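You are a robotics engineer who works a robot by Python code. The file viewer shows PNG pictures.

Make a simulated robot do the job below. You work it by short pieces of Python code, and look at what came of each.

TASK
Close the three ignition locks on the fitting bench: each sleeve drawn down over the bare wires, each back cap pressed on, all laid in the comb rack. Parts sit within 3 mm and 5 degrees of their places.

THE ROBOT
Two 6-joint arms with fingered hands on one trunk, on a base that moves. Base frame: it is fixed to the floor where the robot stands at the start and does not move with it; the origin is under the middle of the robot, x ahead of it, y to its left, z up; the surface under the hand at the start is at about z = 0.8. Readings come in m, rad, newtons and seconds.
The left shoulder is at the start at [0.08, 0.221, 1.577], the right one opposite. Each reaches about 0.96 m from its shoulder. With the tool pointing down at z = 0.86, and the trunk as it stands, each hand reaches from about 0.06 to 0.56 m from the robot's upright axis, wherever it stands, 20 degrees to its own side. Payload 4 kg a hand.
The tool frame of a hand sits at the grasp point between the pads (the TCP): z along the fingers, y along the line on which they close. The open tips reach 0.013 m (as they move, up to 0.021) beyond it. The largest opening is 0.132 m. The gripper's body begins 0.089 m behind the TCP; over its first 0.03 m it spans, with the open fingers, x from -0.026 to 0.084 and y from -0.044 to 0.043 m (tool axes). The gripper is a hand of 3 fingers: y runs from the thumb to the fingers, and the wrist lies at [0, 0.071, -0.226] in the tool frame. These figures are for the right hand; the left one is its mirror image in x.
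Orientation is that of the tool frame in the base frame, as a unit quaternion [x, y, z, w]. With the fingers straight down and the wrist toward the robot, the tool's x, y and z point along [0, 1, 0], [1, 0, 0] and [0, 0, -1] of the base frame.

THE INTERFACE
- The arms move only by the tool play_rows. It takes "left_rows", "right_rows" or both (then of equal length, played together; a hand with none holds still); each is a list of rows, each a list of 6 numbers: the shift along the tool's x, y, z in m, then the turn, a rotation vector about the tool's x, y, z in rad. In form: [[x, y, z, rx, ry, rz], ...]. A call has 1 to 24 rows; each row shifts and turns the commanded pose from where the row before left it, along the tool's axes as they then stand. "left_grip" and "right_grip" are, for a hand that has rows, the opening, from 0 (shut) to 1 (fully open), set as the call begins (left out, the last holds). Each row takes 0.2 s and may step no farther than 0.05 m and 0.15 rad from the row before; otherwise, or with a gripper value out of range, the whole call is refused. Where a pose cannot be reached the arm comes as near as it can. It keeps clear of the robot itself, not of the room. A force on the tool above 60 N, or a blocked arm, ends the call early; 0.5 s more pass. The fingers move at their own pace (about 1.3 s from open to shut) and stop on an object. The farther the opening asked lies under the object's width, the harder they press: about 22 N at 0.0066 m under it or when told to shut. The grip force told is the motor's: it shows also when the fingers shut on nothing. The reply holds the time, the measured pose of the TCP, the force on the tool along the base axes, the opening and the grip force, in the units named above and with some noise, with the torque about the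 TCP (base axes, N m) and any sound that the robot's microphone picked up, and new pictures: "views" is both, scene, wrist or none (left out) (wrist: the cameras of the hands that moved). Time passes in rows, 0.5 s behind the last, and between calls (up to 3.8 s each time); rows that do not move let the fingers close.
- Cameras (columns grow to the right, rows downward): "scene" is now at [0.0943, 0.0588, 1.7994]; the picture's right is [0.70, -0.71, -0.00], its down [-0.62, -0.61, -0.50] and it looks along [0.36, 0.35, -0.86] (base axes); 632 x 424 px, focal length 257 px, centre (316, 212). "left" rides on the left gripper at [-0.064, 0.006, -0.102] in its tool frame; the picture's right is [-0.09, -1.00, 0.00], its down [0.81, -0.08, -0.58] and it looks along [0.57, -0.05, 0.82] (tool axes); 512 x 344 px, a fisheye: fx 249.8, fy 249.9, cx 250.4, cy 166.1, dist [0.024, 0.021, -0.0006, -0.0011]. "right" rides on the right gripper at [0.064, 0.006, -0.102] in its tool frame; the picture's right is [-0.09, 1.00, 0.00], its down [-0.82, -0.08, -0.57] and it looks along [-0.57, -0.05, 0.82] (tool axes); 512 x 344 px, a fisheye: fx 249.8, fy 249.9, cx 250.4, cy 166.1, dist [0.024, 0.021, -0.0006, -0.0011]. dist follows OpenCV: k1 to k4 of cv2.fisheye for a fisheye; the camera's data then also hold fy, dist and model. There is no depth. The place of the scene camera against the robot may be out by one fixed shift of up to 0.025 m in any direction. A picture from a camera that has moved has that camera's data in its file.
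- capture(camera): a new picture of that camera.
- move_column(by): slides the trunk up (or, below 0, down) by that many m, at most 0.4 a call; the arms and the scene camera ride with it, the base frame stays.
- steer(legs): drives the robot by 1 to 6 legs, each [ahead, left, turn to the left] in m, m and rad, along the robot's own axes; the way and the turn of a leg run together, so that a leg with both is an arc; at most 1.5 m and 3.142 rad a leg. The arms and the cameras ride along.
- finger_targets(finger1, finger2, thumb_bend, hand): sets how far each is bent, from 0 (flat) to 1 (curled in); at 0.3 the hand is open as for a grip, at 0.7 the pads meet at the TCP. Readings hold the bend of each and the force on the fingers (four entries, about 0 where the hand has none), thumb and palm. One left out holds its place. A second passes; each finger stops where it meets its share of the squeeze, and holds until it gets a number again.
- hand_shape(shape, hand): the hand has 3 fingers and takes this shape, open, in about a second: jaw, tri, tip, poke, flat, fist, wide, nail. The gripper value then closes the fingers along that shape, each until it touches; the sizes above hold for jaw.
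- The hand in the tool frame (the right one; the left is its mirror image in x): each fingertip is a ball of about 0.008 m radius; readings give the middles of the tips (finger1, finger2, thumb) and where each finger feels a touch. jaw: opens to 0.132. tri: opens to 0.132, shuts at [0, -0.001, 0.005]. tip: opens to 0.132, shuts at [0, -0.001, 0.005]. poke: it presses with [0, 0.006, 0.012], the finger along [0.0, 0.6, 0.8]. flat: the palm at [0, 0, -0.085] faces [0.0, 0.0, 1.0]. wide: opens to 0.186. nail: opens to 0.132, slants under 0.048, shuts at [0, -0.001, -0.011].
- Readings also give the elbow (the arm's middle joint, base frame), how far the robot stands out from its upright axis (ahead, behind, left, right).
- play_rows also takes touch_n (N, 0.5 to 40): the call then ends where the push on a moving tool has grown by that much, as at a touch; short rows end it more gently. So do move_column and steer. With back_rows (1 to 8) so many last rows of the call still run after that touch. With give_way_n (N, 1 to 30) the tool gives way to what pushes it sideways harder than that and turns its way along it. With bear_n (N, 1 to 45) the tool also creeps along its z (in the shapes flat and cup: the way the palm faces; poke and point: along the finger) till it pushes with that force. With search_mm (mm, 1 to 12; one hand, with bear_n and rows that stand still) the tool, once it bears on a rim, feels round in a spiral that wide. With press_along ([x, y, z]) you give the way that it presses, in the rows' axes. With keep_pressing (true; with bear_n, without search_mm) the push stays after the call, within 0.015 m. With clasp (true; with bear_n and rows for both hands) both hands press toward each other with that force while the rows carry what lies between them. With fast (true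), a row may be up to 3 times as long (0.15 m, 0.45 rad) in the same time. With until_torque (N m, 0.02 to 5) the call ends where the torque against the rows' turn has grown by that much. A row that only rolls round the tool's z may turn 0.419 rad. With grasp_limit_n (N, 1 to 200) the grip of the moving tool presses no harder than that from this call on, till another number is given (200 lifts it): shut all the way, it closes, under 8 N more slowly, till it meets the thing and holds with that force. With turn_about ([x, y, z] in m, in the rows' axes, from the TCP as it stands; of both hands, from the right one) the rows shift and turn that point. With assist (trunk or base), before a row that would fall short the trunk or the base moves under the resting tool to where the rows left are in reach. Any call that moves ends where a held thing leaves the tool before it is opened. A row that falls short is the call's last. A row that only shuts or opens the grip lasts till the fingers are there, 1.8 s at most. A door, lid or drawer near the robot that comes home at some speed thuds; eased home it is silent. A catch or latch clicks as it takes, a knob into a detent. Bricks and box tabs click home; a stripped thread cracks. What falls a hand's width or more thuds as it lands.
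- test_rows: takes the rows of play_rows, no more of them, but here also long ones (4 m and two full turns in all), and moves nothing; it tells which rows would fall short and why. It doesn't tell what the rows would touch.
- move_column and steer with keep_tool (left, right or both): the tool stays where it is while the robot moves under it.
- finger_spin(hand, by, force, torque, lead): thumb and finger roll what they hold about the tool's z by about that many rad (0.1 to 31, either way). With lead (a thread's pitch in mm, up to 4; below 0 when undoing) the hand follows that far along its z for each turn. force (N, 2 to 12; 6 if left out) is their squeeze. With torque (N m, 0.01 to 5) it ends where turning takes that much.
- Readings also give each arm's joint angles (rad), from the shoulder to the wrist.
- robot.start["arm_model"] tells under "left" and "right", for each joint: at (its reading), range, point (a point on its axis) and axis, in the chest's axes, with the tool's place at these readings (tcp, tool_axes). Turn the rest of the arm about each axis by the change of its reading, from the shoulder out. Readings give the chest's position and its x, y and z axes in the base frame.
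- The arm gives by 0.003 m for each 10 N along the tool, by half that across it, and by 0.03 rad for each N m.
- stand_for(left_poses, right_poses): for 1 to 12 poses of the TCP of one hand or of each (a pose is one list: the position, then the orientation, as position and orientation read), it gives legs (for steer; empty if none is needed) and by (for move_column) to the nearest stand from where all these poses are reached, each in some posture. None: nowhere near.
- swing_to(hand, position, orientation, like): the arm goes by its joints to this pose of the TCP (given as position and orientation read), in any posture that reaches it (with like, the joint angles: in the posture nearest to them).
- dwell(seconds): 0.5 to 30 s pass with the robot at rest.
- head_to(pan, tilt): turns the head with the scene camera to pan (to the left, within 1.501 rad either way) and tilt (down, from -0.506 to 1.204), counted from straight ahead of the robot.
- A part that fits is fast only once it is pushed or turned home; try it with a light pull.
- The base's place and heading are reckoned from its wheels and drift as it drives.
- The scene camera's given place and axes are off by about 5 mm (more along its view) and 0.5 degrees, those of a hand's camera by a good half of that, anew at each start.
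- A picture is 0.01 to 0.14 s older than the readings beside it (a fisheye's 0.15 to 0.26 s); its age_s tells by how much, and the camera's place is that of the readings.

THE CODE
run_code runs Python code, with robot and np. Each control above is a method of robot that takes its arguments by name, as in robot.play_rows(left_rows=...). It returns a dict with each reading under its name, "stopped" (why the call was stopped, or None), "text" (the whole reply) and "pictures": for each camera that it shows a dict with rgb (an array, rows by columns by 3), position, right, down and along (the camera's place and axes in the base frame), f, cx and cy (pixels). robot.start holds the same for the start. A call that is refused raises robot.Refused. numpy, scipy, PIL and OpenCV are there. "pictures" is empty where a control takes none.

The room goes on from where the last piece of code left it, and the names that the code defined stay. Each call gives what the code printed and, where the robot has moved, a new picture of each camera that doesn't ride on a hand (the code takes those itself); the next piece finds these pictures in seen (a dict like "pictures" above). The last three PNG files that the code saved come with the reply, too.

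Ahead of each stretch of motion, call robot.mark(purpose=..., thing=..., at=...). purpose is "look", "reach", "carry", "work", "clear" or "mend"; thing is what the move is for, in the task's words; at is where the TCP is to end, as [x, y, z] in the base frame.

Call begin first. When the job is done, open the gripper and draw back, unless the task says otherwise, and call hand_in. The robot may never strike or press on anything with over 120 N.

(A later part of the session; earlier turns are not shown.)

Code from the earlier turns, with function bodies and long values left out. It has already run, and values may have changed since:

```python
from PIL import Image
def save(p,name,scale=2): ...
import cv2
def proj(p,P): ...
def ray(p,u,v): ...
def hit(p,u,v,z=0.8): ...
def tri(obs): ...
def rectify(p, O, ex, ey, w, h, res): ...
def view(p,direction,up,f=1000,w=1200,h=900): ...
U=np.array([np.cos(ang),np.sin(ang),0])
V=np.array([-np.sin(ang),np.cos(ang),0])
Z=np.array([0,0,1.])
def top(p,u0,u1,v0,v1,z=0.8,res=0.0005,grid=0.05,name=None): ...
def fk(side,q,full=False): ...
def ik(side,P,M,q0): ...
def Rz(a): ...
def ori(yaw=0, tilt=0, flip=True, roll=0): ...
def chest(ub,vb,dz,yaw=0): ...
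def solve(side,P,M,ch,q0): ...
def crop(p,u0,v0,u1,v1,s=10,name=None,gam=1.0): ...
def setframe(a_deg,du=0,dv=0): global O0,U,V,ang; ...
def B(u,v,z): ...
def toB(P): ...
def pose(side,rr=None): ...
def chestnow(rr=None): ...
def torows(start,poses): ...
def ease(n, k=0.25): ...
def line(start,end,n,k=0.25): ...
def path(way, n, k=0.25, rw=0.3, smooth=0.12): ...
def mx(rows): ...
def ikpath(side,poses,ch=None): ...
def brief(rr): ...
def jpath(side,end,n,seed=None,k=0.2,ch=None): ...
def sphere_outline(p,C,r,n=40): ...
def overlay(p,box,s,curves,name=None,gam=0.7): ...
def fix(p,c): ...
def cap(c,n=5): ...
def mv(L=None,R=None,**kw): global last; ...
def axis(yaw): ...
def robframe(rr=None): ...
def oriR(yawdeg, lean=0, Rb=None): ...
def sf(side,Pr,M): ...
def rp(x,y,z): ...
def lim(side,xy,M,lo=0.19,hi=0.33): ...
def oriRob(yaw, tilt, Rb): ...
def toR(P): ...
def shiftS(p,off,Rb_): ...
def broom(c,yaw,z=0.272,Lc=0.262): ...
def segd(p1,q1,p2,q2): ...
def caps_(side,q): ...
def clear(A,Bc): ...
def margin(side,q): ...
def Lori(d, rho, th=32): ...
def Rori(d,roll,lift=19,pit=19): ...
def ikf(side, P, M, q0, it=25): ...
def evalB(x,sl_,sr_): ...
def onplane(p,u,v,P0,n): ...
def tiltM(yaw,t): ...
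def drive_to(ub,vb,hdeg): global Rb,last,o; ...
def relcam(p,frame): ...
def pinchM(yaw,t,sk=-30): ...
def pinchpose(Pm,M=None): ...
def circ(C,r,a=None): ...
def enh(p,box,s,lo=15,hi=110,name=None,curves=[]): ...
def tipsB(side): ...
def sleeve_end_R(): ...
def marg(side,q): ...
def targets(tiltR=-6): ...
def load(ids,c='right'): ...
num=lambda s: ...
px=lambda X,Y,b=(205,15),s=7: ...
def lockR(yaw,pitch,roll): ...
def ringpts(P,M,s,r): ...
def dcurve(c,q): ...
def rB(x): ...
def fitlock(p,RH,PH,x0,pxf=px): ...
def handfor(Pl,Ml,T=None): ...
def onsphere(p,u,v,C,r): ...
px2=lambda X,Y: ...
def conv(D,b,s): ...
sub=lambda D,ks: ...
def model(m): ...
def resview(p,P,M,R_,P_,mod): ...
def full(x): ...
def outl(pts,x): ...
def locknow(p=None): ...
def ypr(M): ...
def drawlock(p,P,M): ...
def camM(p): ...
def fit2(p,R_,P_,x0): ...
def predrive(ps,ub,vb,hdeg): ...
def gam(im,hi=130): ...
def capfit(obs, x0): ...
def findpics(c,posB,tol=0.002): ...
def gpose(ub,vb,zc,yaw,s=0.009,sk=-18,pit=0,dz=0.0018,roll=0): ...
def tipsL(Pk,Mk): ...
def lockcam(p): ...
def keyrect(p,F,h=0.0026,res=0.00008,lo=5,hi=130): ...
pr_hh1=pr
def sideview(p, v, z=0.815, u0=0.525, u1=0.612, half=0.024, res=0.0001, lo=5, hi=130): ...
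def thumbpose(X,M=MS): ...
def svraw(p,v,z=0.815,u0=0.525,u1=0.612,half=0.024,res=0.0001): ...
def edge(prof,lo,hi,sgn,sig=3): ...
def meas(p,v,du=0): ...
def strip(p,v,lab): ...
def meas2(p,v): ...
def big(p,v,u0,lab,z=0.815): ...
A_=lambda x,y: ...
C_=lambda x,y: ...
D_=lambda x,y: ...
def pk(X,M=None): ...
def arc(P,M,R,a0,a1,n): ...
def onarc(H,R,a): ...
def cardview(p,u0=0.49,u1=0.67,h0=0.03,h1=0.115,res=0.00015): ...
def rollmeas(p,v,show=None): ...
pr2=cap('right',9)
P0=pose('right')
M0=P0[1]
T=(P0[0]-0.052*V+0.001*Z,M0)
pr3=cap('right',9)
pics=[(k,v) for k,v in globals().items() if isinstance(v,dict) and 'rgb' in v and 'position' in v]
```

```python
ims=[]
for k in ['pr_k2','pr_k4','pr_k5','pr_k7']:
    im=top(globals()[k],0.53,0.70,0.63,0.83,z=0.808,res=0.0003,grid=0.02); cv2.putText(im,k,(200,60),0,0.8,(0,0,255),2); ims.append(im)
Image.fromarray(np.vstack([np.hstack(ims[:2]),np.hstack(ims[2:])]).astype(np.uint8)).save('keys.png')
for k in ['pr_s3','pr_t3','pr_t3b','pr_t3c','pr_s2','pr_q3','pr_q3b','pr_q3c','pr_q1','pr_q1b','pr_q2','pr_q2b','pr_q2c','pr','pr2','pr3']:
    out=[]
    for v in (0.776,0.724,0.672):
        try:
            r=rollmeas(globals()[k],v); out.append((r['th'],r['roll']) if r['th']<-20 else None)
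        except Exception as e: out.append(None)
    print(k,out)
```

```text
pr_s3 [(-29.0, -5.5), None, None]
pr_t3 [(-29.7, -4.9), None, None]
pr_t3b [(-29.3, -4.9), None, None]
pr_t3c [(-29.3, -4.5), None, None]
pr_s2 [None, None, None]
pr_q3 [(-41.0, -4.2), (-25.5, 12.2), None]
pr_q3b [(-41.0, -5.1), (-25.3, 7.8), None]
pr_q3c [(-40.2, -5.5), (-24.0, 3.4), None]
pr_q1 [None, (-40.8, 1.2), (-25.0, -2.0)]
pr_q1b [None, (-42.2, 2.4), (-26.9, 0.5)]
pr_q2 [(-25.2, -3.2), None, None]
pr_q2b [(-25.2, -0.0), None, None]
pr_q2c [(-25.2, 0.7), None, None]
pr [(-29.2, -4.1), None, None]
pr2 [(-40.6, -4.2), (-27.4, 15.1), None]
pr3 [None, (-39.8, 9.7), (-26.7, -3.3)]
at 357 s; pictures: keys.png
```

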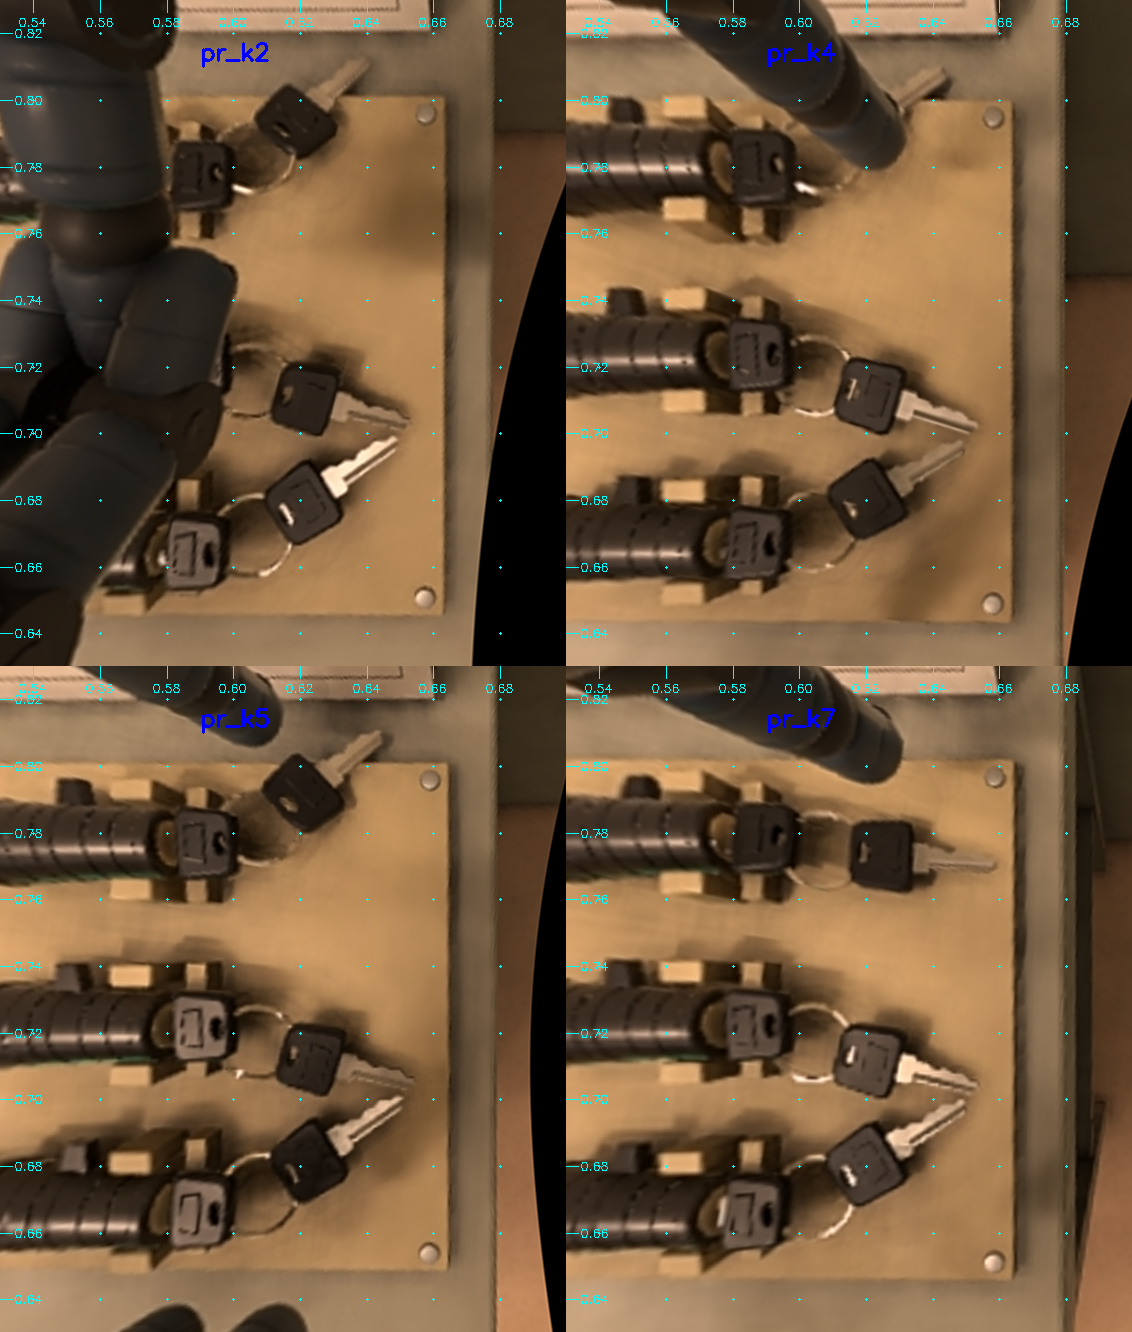

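```python
ims=[]
for k in ['pH5','pH7','pr_h2','pr_hh1']:
    im=top(globals()[k],0.50,0.64,0.645,0.81,z=0.805,res=0.00022,grid=0.02); cv2.putText(im,k,(200,60),0,0.8,(0,0,255),2); ims.append(im)
Image.fromarray(np.vstack([np.hstack(ims[:2]),np.hstack(ims[2:])]).astype(np.uint8)).save('slots.png')
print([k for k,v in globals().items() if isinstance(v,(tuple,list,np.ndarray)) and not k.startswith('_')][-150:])
```

```text
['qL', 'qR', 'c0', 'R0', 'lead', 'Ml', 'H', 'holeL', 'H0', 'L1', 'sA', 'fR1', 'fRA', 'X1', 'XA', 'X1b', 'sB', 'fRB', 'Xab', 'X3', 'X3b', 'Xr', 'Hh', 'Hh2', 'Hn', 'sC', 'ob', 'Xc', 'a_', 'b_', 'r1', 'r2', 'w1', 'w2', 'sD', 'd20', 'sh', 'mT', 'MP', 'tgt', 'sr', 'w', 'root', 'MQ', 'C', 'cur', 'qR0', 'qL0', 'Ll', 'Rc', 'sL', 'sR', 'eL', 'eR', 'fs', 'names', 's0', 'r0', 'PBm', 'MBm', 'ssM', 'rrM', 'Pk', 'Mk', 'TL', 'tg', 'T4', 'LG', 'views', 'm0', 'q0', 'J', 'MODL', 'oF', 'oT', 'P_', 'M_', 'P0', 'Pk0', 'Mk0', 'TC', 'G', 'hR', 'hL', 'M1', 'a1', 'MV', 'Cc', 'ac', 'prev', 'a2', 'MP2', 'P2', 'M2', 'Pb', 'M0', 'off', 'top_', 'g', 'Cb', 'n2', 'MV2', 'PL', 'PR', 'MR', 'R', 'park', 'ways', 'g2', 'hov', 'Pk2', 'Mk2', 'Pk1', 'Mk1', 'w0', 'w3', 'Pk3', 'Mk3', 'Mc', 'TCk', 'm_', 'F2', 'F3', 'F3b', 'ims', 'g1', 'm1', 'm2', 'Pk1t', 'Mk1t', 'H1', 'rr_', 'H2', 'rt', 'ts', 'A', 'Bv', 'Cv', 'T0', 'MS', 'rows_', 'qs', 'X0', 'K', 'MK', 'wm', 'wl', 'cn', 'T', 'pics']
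at 357 s; pictures: slots.png
```

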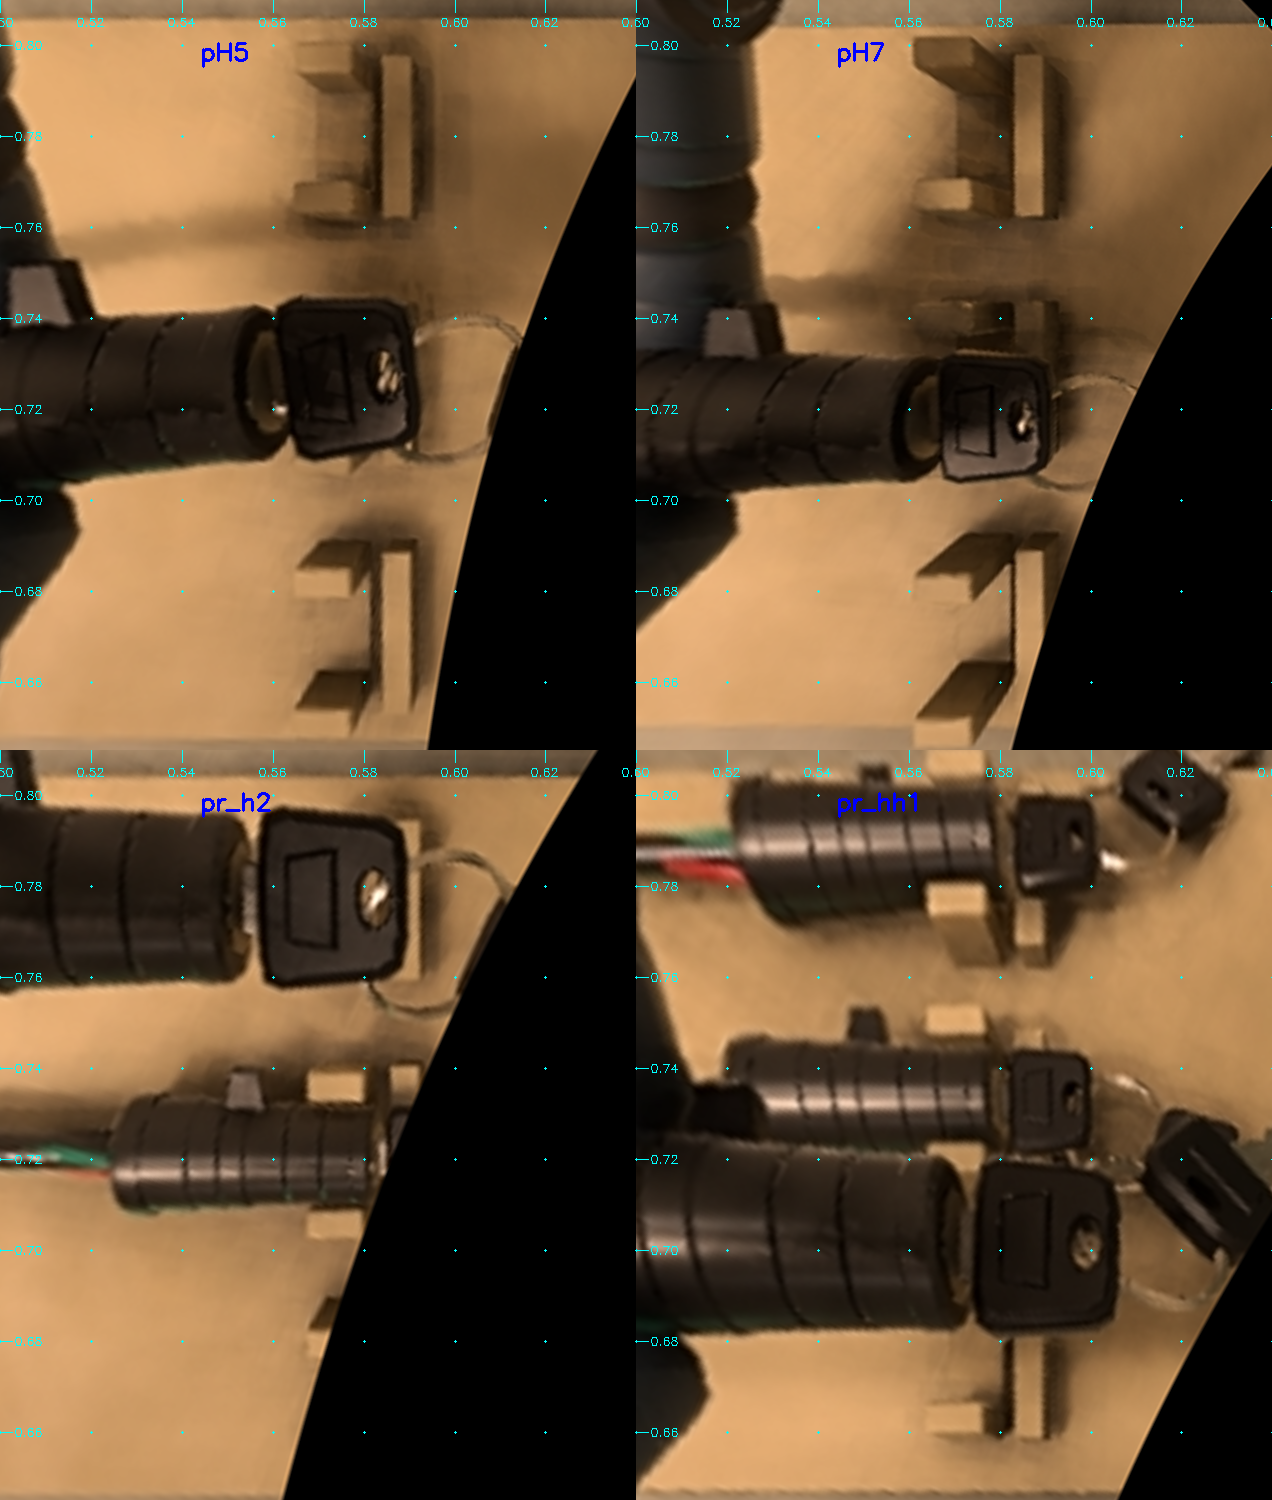

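```python
ims=[]
for k in ['pr_q3','pr_q1b','pr2','pr3']:
    im=top(globals()[k],0.53,0.68,0.65,0.82,z=0.809,res=0.00025,grid=0.02); cv2.putText(im,k,(200,60),0,0.8,(0,0,255),2); ims.append(im)
Image.fromarray(np.vstack([np.hstack(ims[:2]),np.hstack(ims[2:])]).astype(np.uint8)).save('keys.png')
for k in ['pr_hh1','pr_l1','pr_p1','pr_r1','pr_u2','pr_k3','pr_k4']:
    out=[]
    for v in (0.776,0.724):
        try:
            r=rollmeas(globals()[k],v); out.append((r['th'],r['roll'],r['prot']) if r['th']<-20 else None)
        except Exception as e: out.append(None)
    print(k,out)
ims=[]
for k in ['pr_k4','pr_k7']:
    p=globals()[k]; ims.append(cv2.resize(p['rgb'].astype(np.uint8)[40:260,60:330],None,fx=4,fy=4,interpolation=cv2.INTER_CUBIC))
Image.fromarray(np.vstack(ims)).save('k.png')
```

```text
pr_hh1 [(-39.0, -5.6, 2.7), (-26.9, 6.9, 6.2)]
pr_l1 [(-49.6, 39.6, 7.0), (-35.7, 5.9, 4.88)]
pr_p1 [(-54.3, 4.9, 1.57), (-41.0, 6.1, 4.05)]
pr_r1 [(-54.4, 8.3, 2.23), (-41.1, 6.0, 4.01)]
pr_u2 [None, None]
pr_k3 [(-32.8, 2.4, 4.81), None]
pr_k4 [(-29.8, -2.3, 4.61), None]
at 357 s; pictures: keys.png, k.png
```

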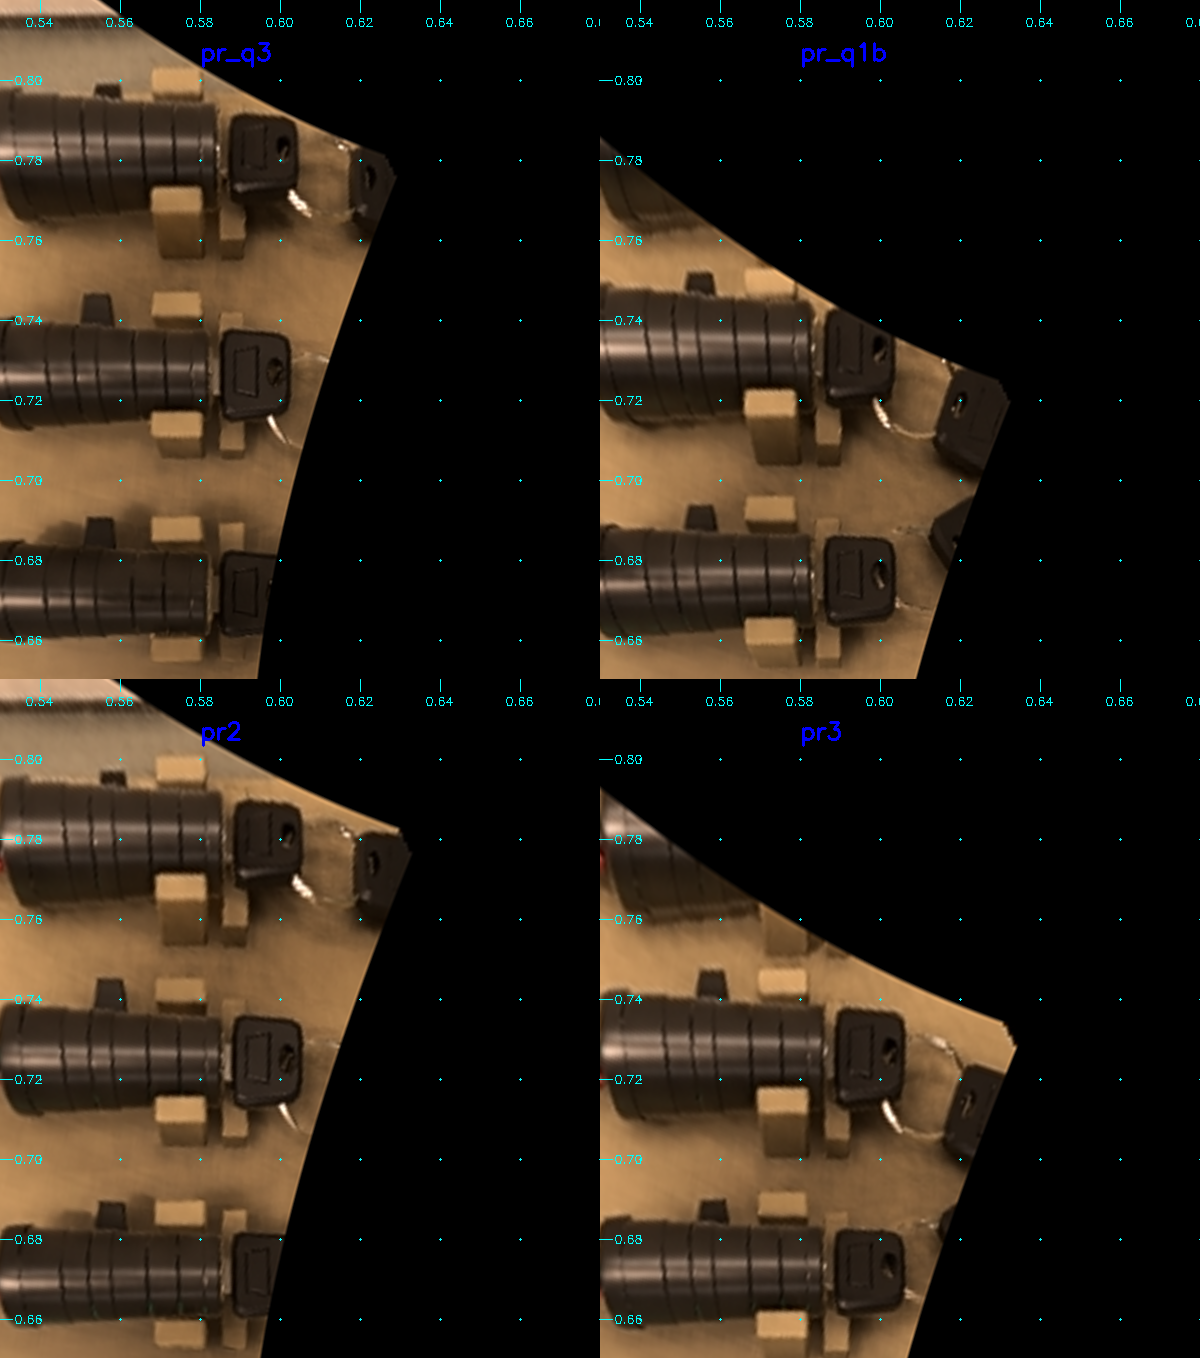

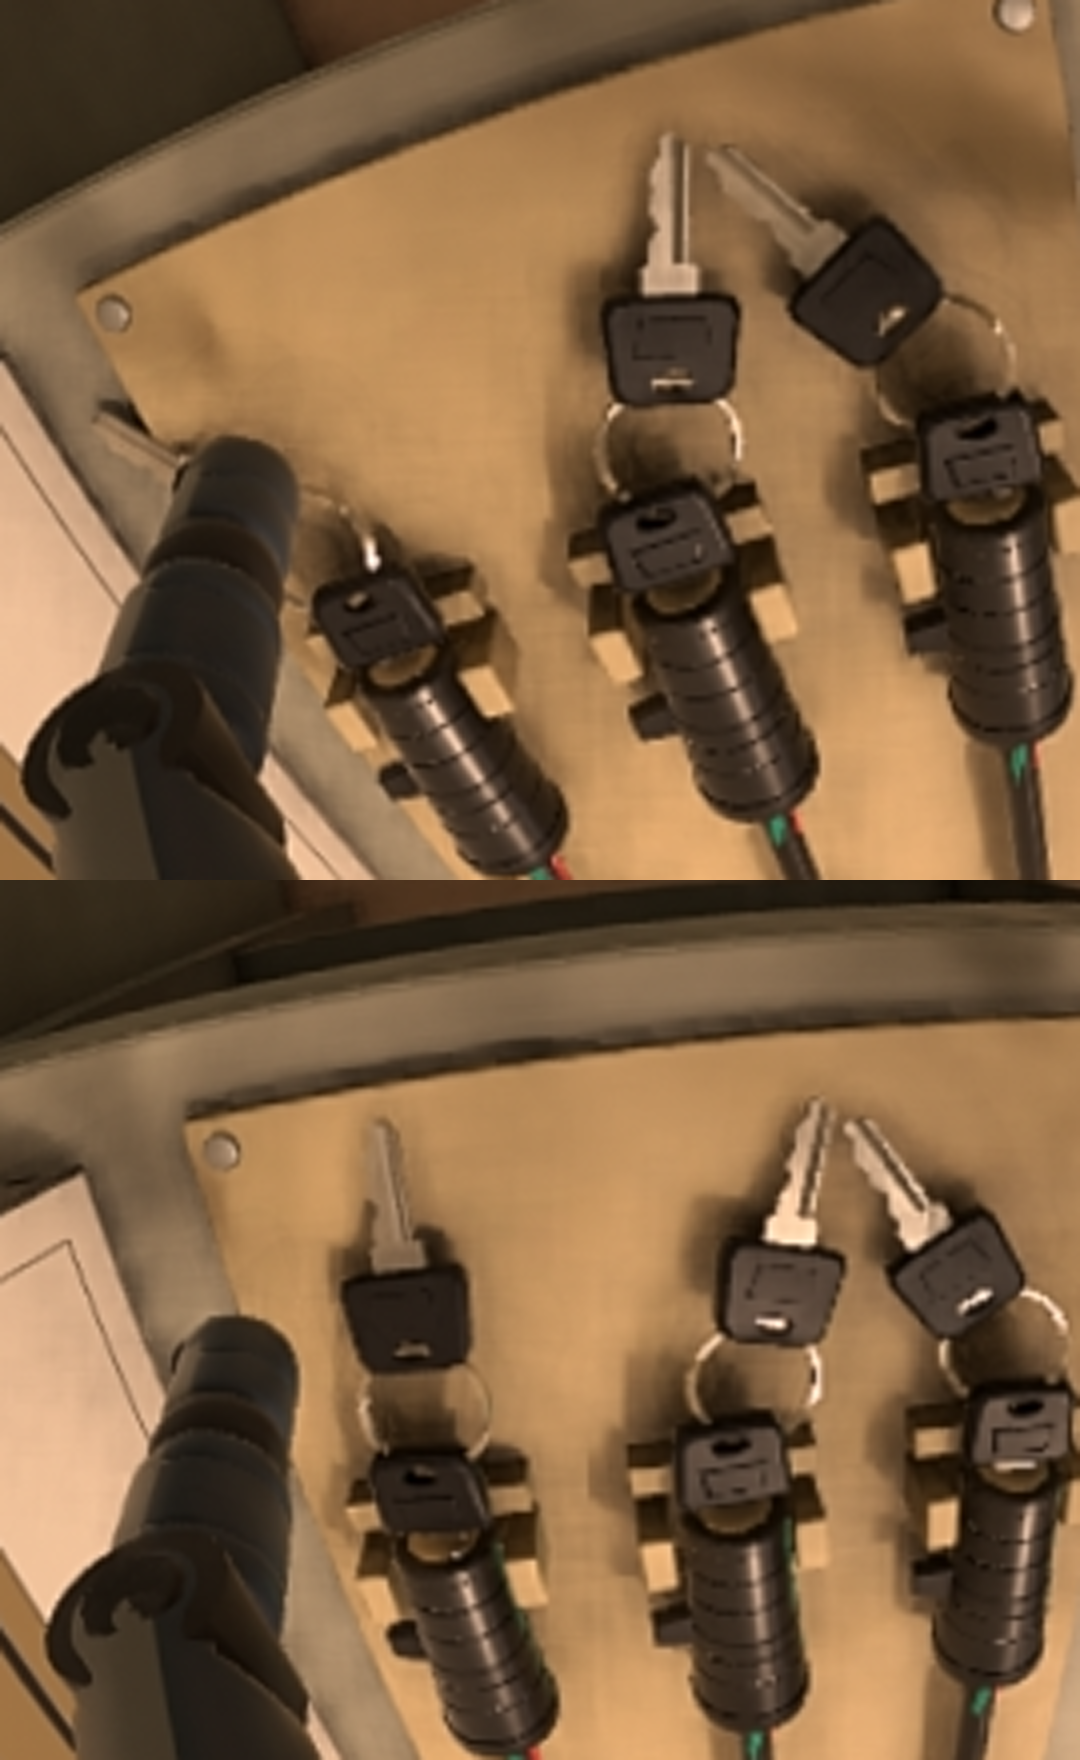

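```python
rowsI=[]
for k in ['pr_k5','pr_k6','pr_k7','pr_k4']:
    p=globals()[k]; r_=[]
    for v in (0.776,0.724,0.672):
        im=rectify(p,B(0.572,v+0.02,0.8176),U,-V,0.044,0.04,0.0001).astype(float)
        im=(255*np.clip((im-10)/(120-10),0,1)).astype(np.uint8).copy()
        d=toB(p['position'])-np.array([0.596,v,0.8176])
        cv2.putText(im,'%s cot %.2f th %.0f'%(k,d[0]/d[2],np.degrees(np.arctan2(d[1],d[2]))),(5,20),0,0.6,(0,0,255),2); r_.append(im[:400,:440])
    rowsI.append(np.hstack(r_))
Image.fromarray(np.vstack(rowsI)).save('kh.png')
```

```text
at 357 s; pictures: kh.png
```

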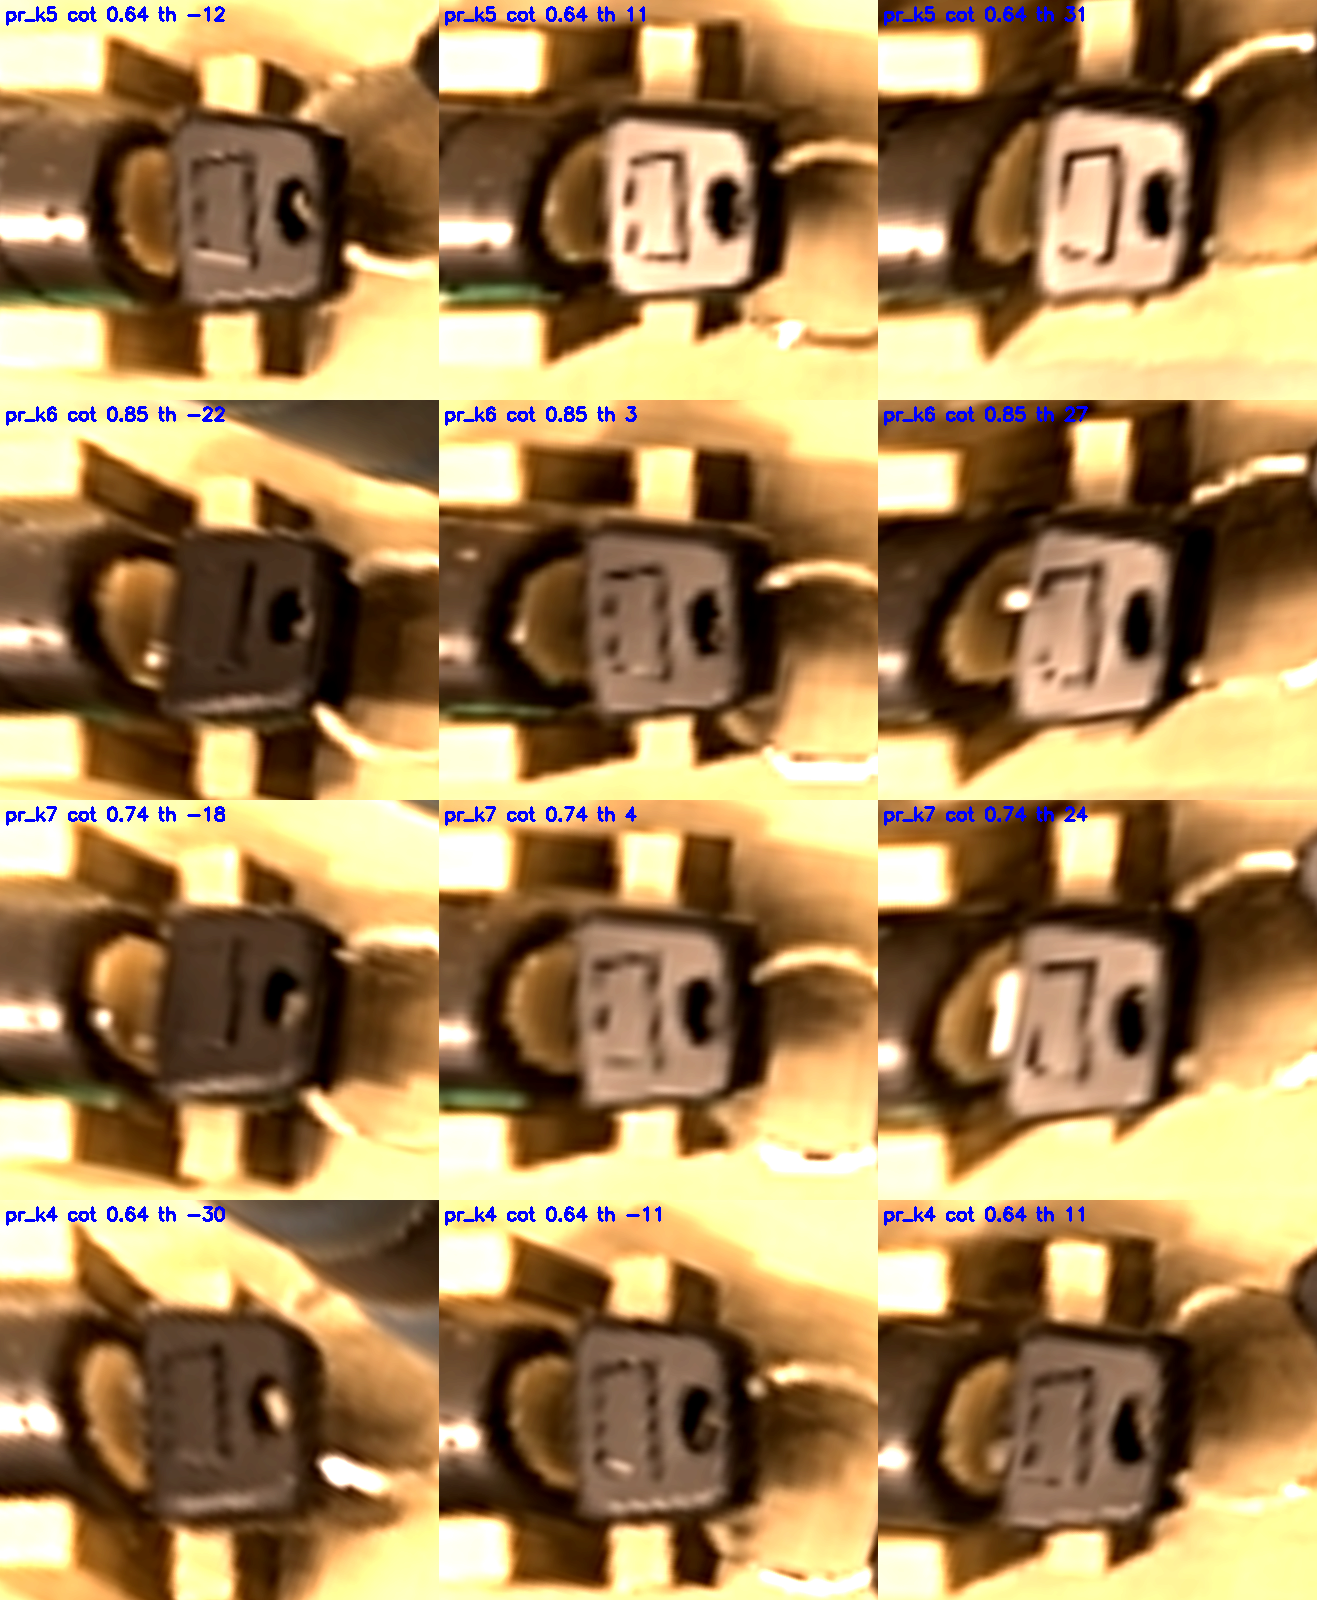

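```python
from scipy.ndimage import map_coordinates, gaussian_filter
def keyroll(p,v):
    res=0.0001
    im=rectify(p,B(0.572,v+0.022,0.8176),U,-V,0.044,0.044,res).astype(float).mean(2)
    d=toB(p['position'])-np.array([0.596,v,0.8176]); cot=d[0]/d[2]
    g=gaussian_filter(im,3); 
    # hole = darkest blob inside the head
    gx=gaussian_filter(np.log(im+5),3,order=(0,1))
    # centre row from the hole
    gb=gaussian_filter(im,9)-gaussian_filter(im,22); sub_=gb[170:270,225:325]; iy,ix=np.unravel_index(np.argmin(sub_),sub_.shape); cy,cx=iy+170,ix+225
    out=[]
    for (xa,xb,h) in ((-62,-28,40),(-135,-28,40),(-135,-100,65)):
        ys=np.arange(-h,h+1); xs=np.arange(xa,xb)
        S=np.radians(np.arange(-15,15.1,0.25)); sc=[]
        for s in S:
            X=cx+xs[None,:]-np.tan(s)*ys[:,None]; Y=cy+ys[:,None]+0*X
            sc.append((map_coordinates(gx,[Y,X],order=1).mean(0)**2).sum())
        s=S[np.argmax(sc)]; t=np.tan(s); ty=d[1]/d[2]
        out.append(round(float(-np.degrees(np.arctan(t/(cot-t*ty*(-1)*0)))),1))
    return (cx,cy),out
for k in ['pr_k2','pr_k3','pr_k4','pr_k5','pr_k6','pr_k7']:
    print(k,[keyroll(globals()[k],v)[1] for v in (0.776,0.724,0.672)])
```

```text
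pr_k2 [[-9.8, -8.0, -14.0], [-3.8, -5.2, -26.8], [-7.1, -6.6, -7.5]]
pr_k3 [[-10.8, -4.4, 21.3], [3.3, 2.5, 2.2], [-6.9, -6.9, -10.5]]
pr_k4 [[-9.0, 17.4, 22.8], [4.7, 3.1, 3.1], [-5.5, -7.1, -9.4]]
pr_k5 [[5.1, 5.5, 2.8], [4.3, 2.8, 2.0], [-10.5, -8.2, -7.1]]
pr_k6 [[17.5, -17.5, 11.4], [2.6, -0.0, 1.5], [-2.1, -0.0, -7.3]]
pr_k7 [[-2.7, -5.7, 19.6], [2.4, -0.0, -0.0], [-2.4, -10.1, 8.1]]
at 357 s; pictures: none, as the robot has not moved
```

```python
allp=[(k,v) for k,v in globals().items() if isinstance(v,dict) and 'rgb' in v and 'position' in v and v['rgb'].shape[0]==344]
print(len(allp)); print([k for k,v in allp])
sel=['pH4','pH6','pH7','pr_h2','pr_l2','pr_hh1','pr_l1','pR1ref','hR_','pr_h1','pr_g1','pr_a']
ims=[]
for k in sel:
    im=globals()[k]['rgb'].astype(np.uint8).copy(); cv2.putText(im,k,(10,330),0,0.7,(0,255,255),2); ims.append(im)
Image.fromarray(np.vstack([np.hstack(ims[i:i+3]) for i in range(0,12,3)])).save('m.png')
```

```text
83
['p', 'pR_a', 'pR_b', 'pL_b', 'pR_c', 'pR', 'pL', 'pR2', 'pL2', 'pR1', 'pL1', 'pR3', 'pL3', 'pR5', 'pL5', 'pR6', 'pL6', 'pL7', 'pL8', 'pL9', 'pA', 'pRA', 'pB', 'pRB', 'pC', 'pRC', 'p_', 'pD', 'pRD', 'pR0', 'pA_', 'pB_', 'pH', 'pH2', 'pH3', 'pr', 'pH1', 'q_', 'pH4', 'pH5', 'pH6', 'pH7', 'pH8', 'pH9', 'pR1ref', 'hL_', 'hR_', 'pl', 'pr_a', 'pr_b', 'pr_h2', 'pr_l2', 'pr_p2', 'pr_r2', 'pr_u2', 'pr_h1', 'pr_g1', 'pr_hh1', 'pr_l1', 'pr_p1', 'pr_r1', 'pr_s3', 'pr_t3', 'pr_t3b', 'pr_t3c', 'pr_s2', 'pr_k2', 'pr_f', 'pr_k3', 'pr_k4', 'pr_k5', 'pr_k6', 'pr_k7', 'pr_q3', 'pr_q3b', 'pr_q3c', 'pr_q1', 'pr_q1b', 'pr_q2', 'pr_q2b', 'pr_q2c', 'pr2', 'pr3']
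at 357 s; pictures: m.png
```

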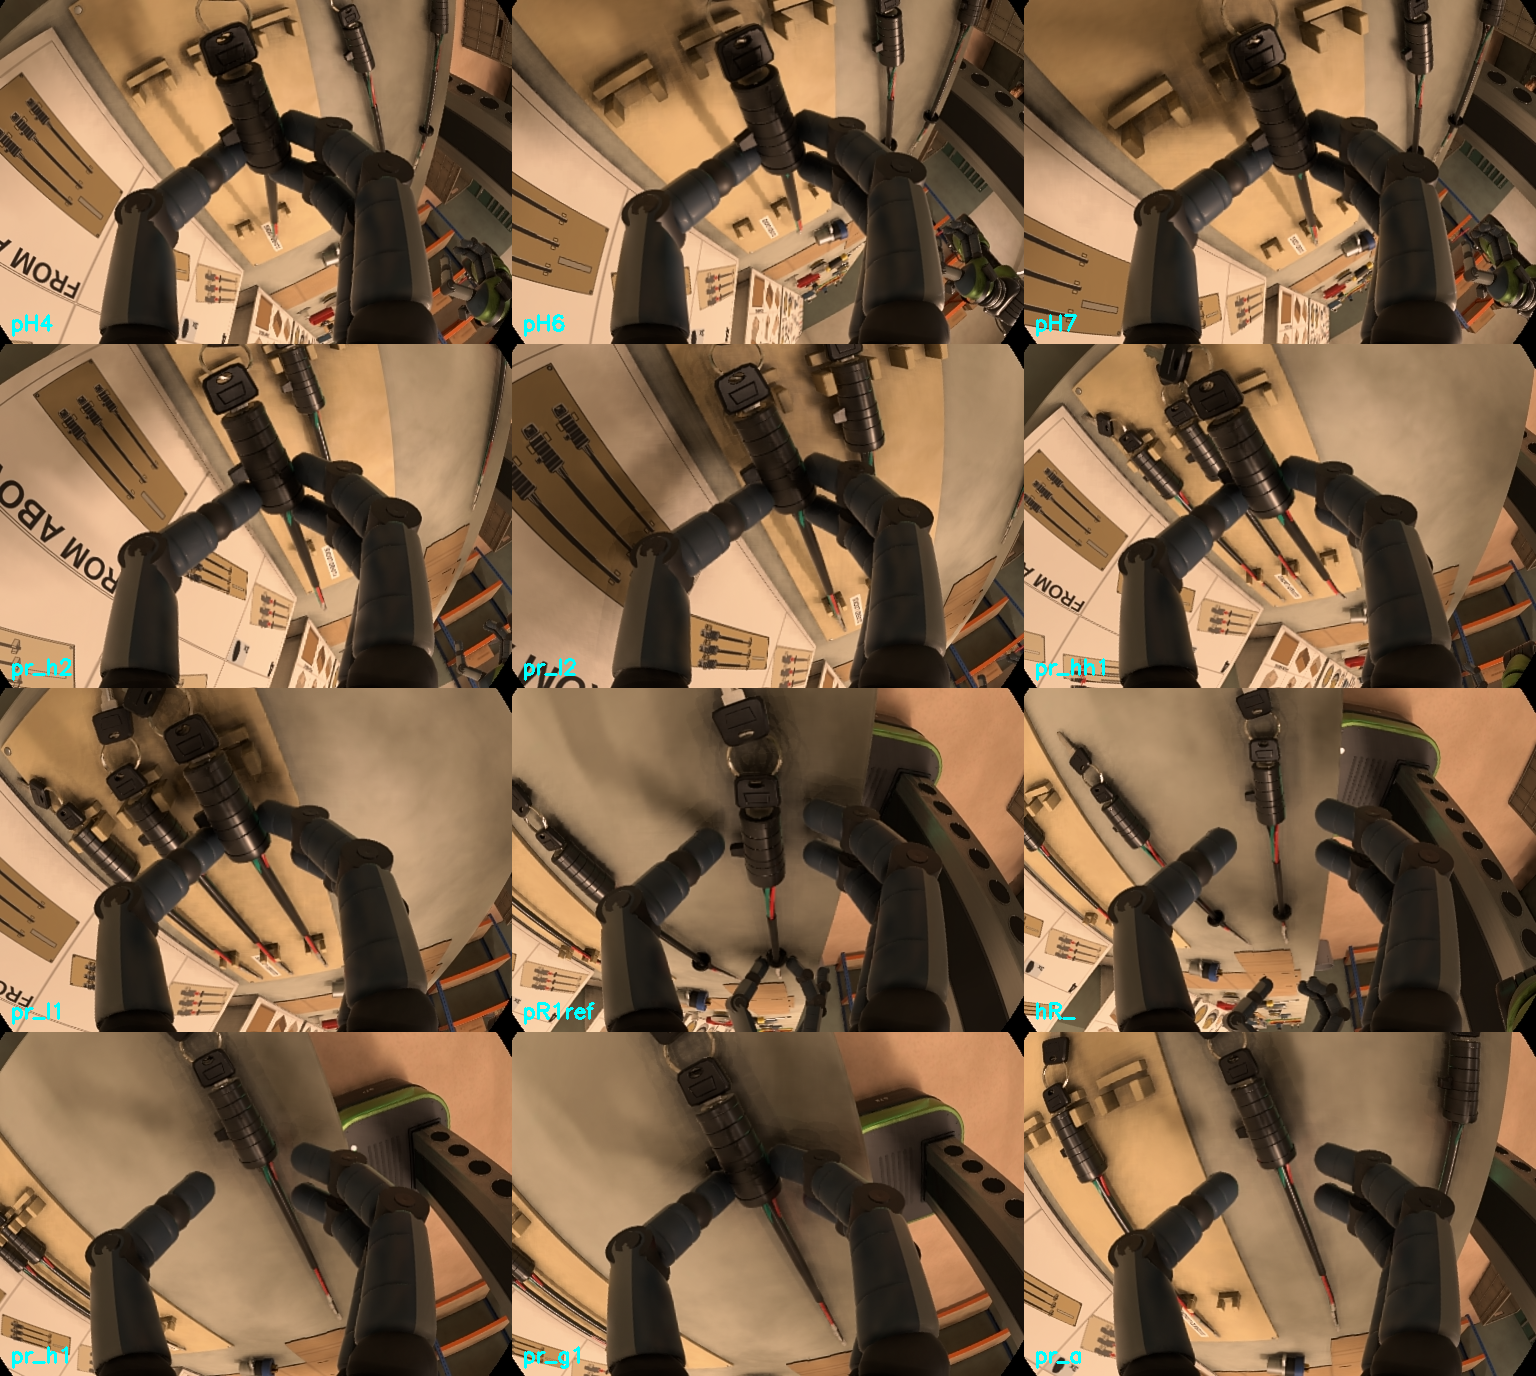

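```python
L_=[('pr_r1',0.724),('pr_p1',0.724),('pr_l1',0.724),('pr_q1',0.724),('pr_q1b',0.724),('pr3',0.724),('pr_q3',0.776),('pr2',0.776)]
ims=[]
for k,v in L_:
    im=sideview(globals()[k],v,u0=0.54,u1=0.61,half=0.02,hi=170)[0]; cv2.putText(im,k,(200,20),0,0.6,(255,0,0),2); ims.append(im[:400,:700])
Image.fromarray(np.vstack([np.hstack(ims[i:i+2]) for i in range(0,8,2)])).save('m.png')
```

```text
at 357 s; pictures: m.png
```

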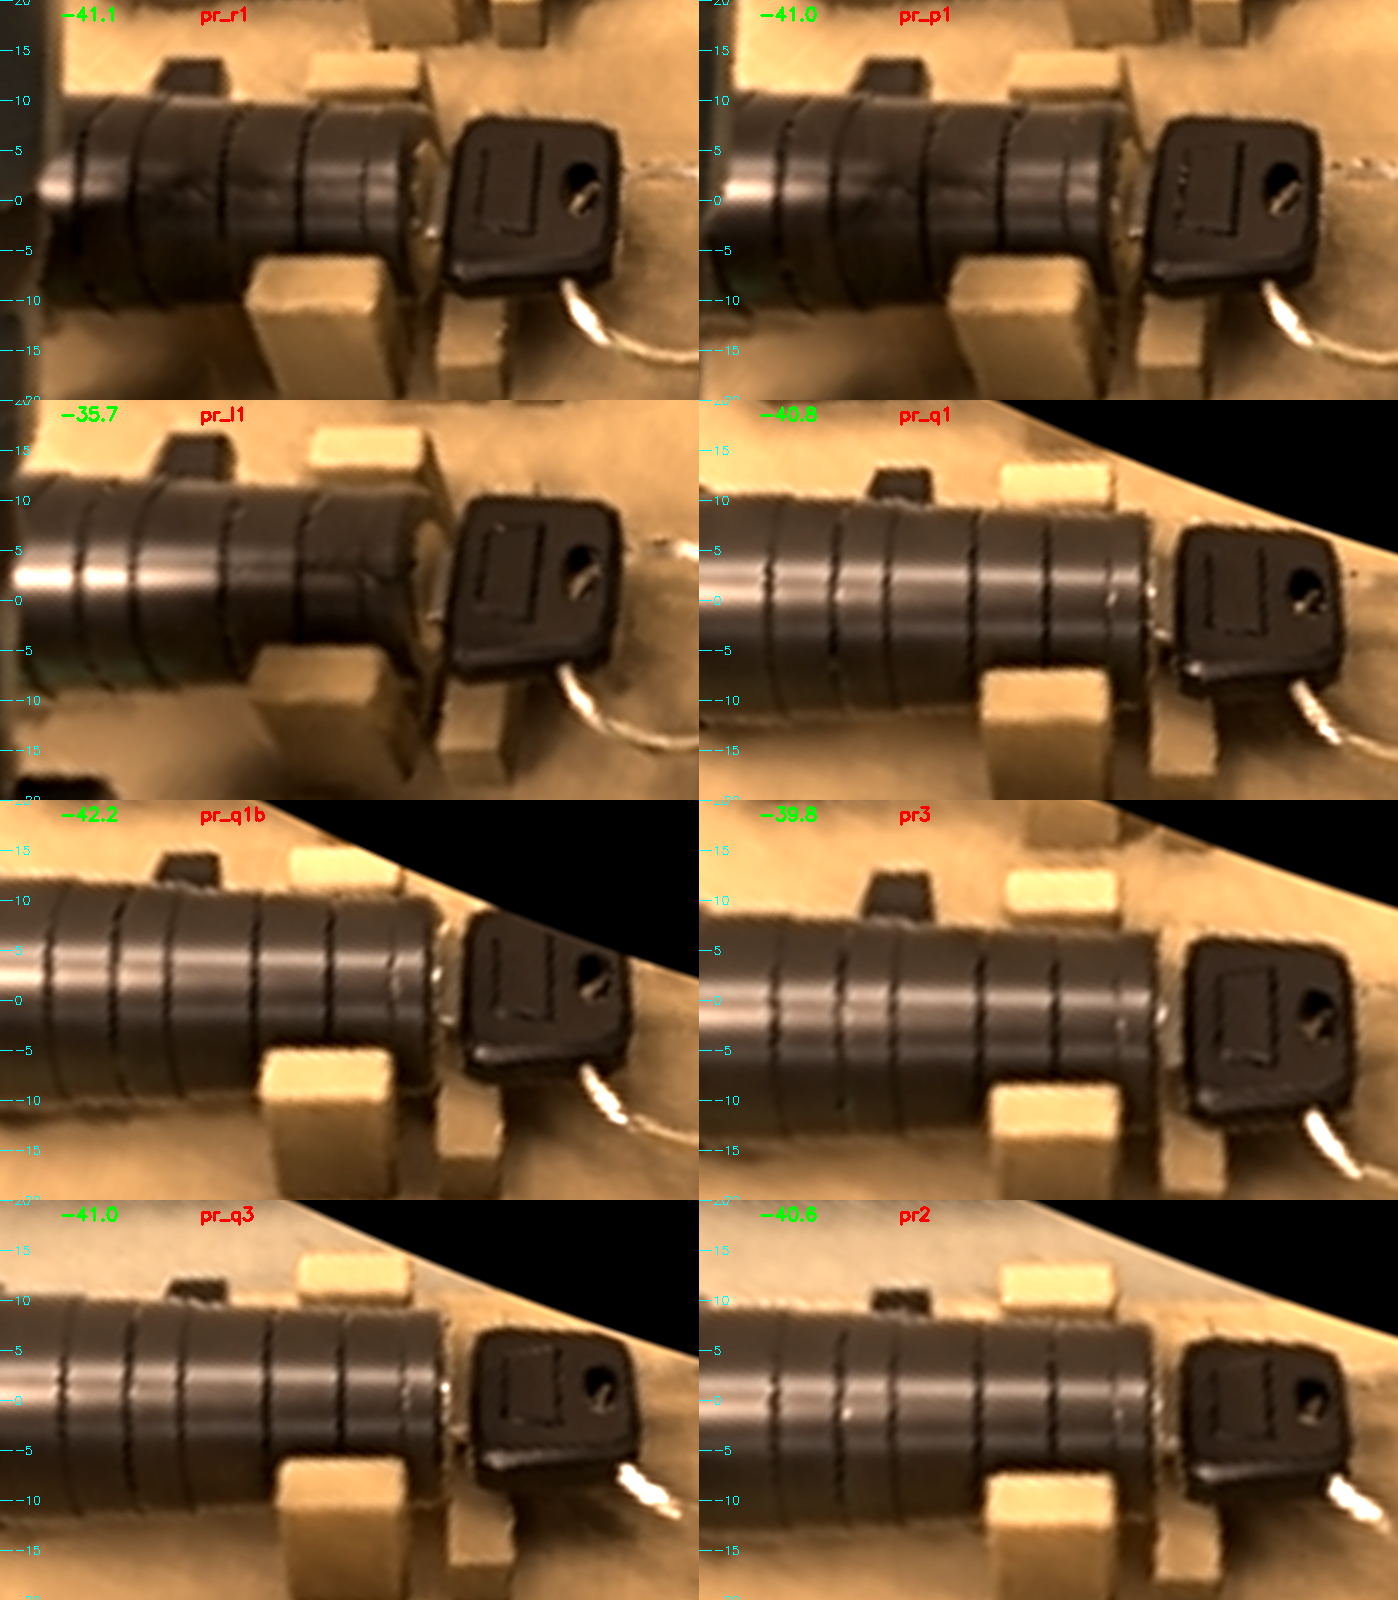

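```python
ims=[]
for k,v in [('pr_q1',0.714),('pr_q1b',0.714),('pr3',0.714),('pr_r1',0.714),('pr_l1',0.714),('pr_k4',0.714),('pr_q3',0.772),('pr2',0.772),('pr_k7',0.772)]:
    p=globals()[k]
    im=rectify(p,B(0.595,v+0.022,0.808),U,-V,0.046,0.044,0.0001).astype(float)
    im=(255*np.clip((im-15)/(140-15),0,1)).astype(np.uint8).copy()
    d=toB(p['position'])-np.array([0.625,v,0.808])
    cv2.putText(im,'%s cot %.2f th %.0f'%(k,d[0]/d[2],np.degrees(np.arctan2(d[1],d[2]))),(5,20),0,0.6,(0,0,255),2); ims.append(im[:440,:460])
Image.fromarray(np.vstack([np.hstack(ims[i:i+3]) for i in range(0,9,3)])).save('m.png')
p=pr_hh1; Image.fromarray(cv2.resize(enh(p['rgb'][0:110,90:260]) if False else np.clip(p['rgb'][0:110,90:260].astype(float)*1.8,0,255).astype(np.uint8),None,fx=7,fy=7,interpolation=cv2.INTER_CUBIC)).save('k.png')
```

```text
at 357 s; pictures: m.png, k.png
```

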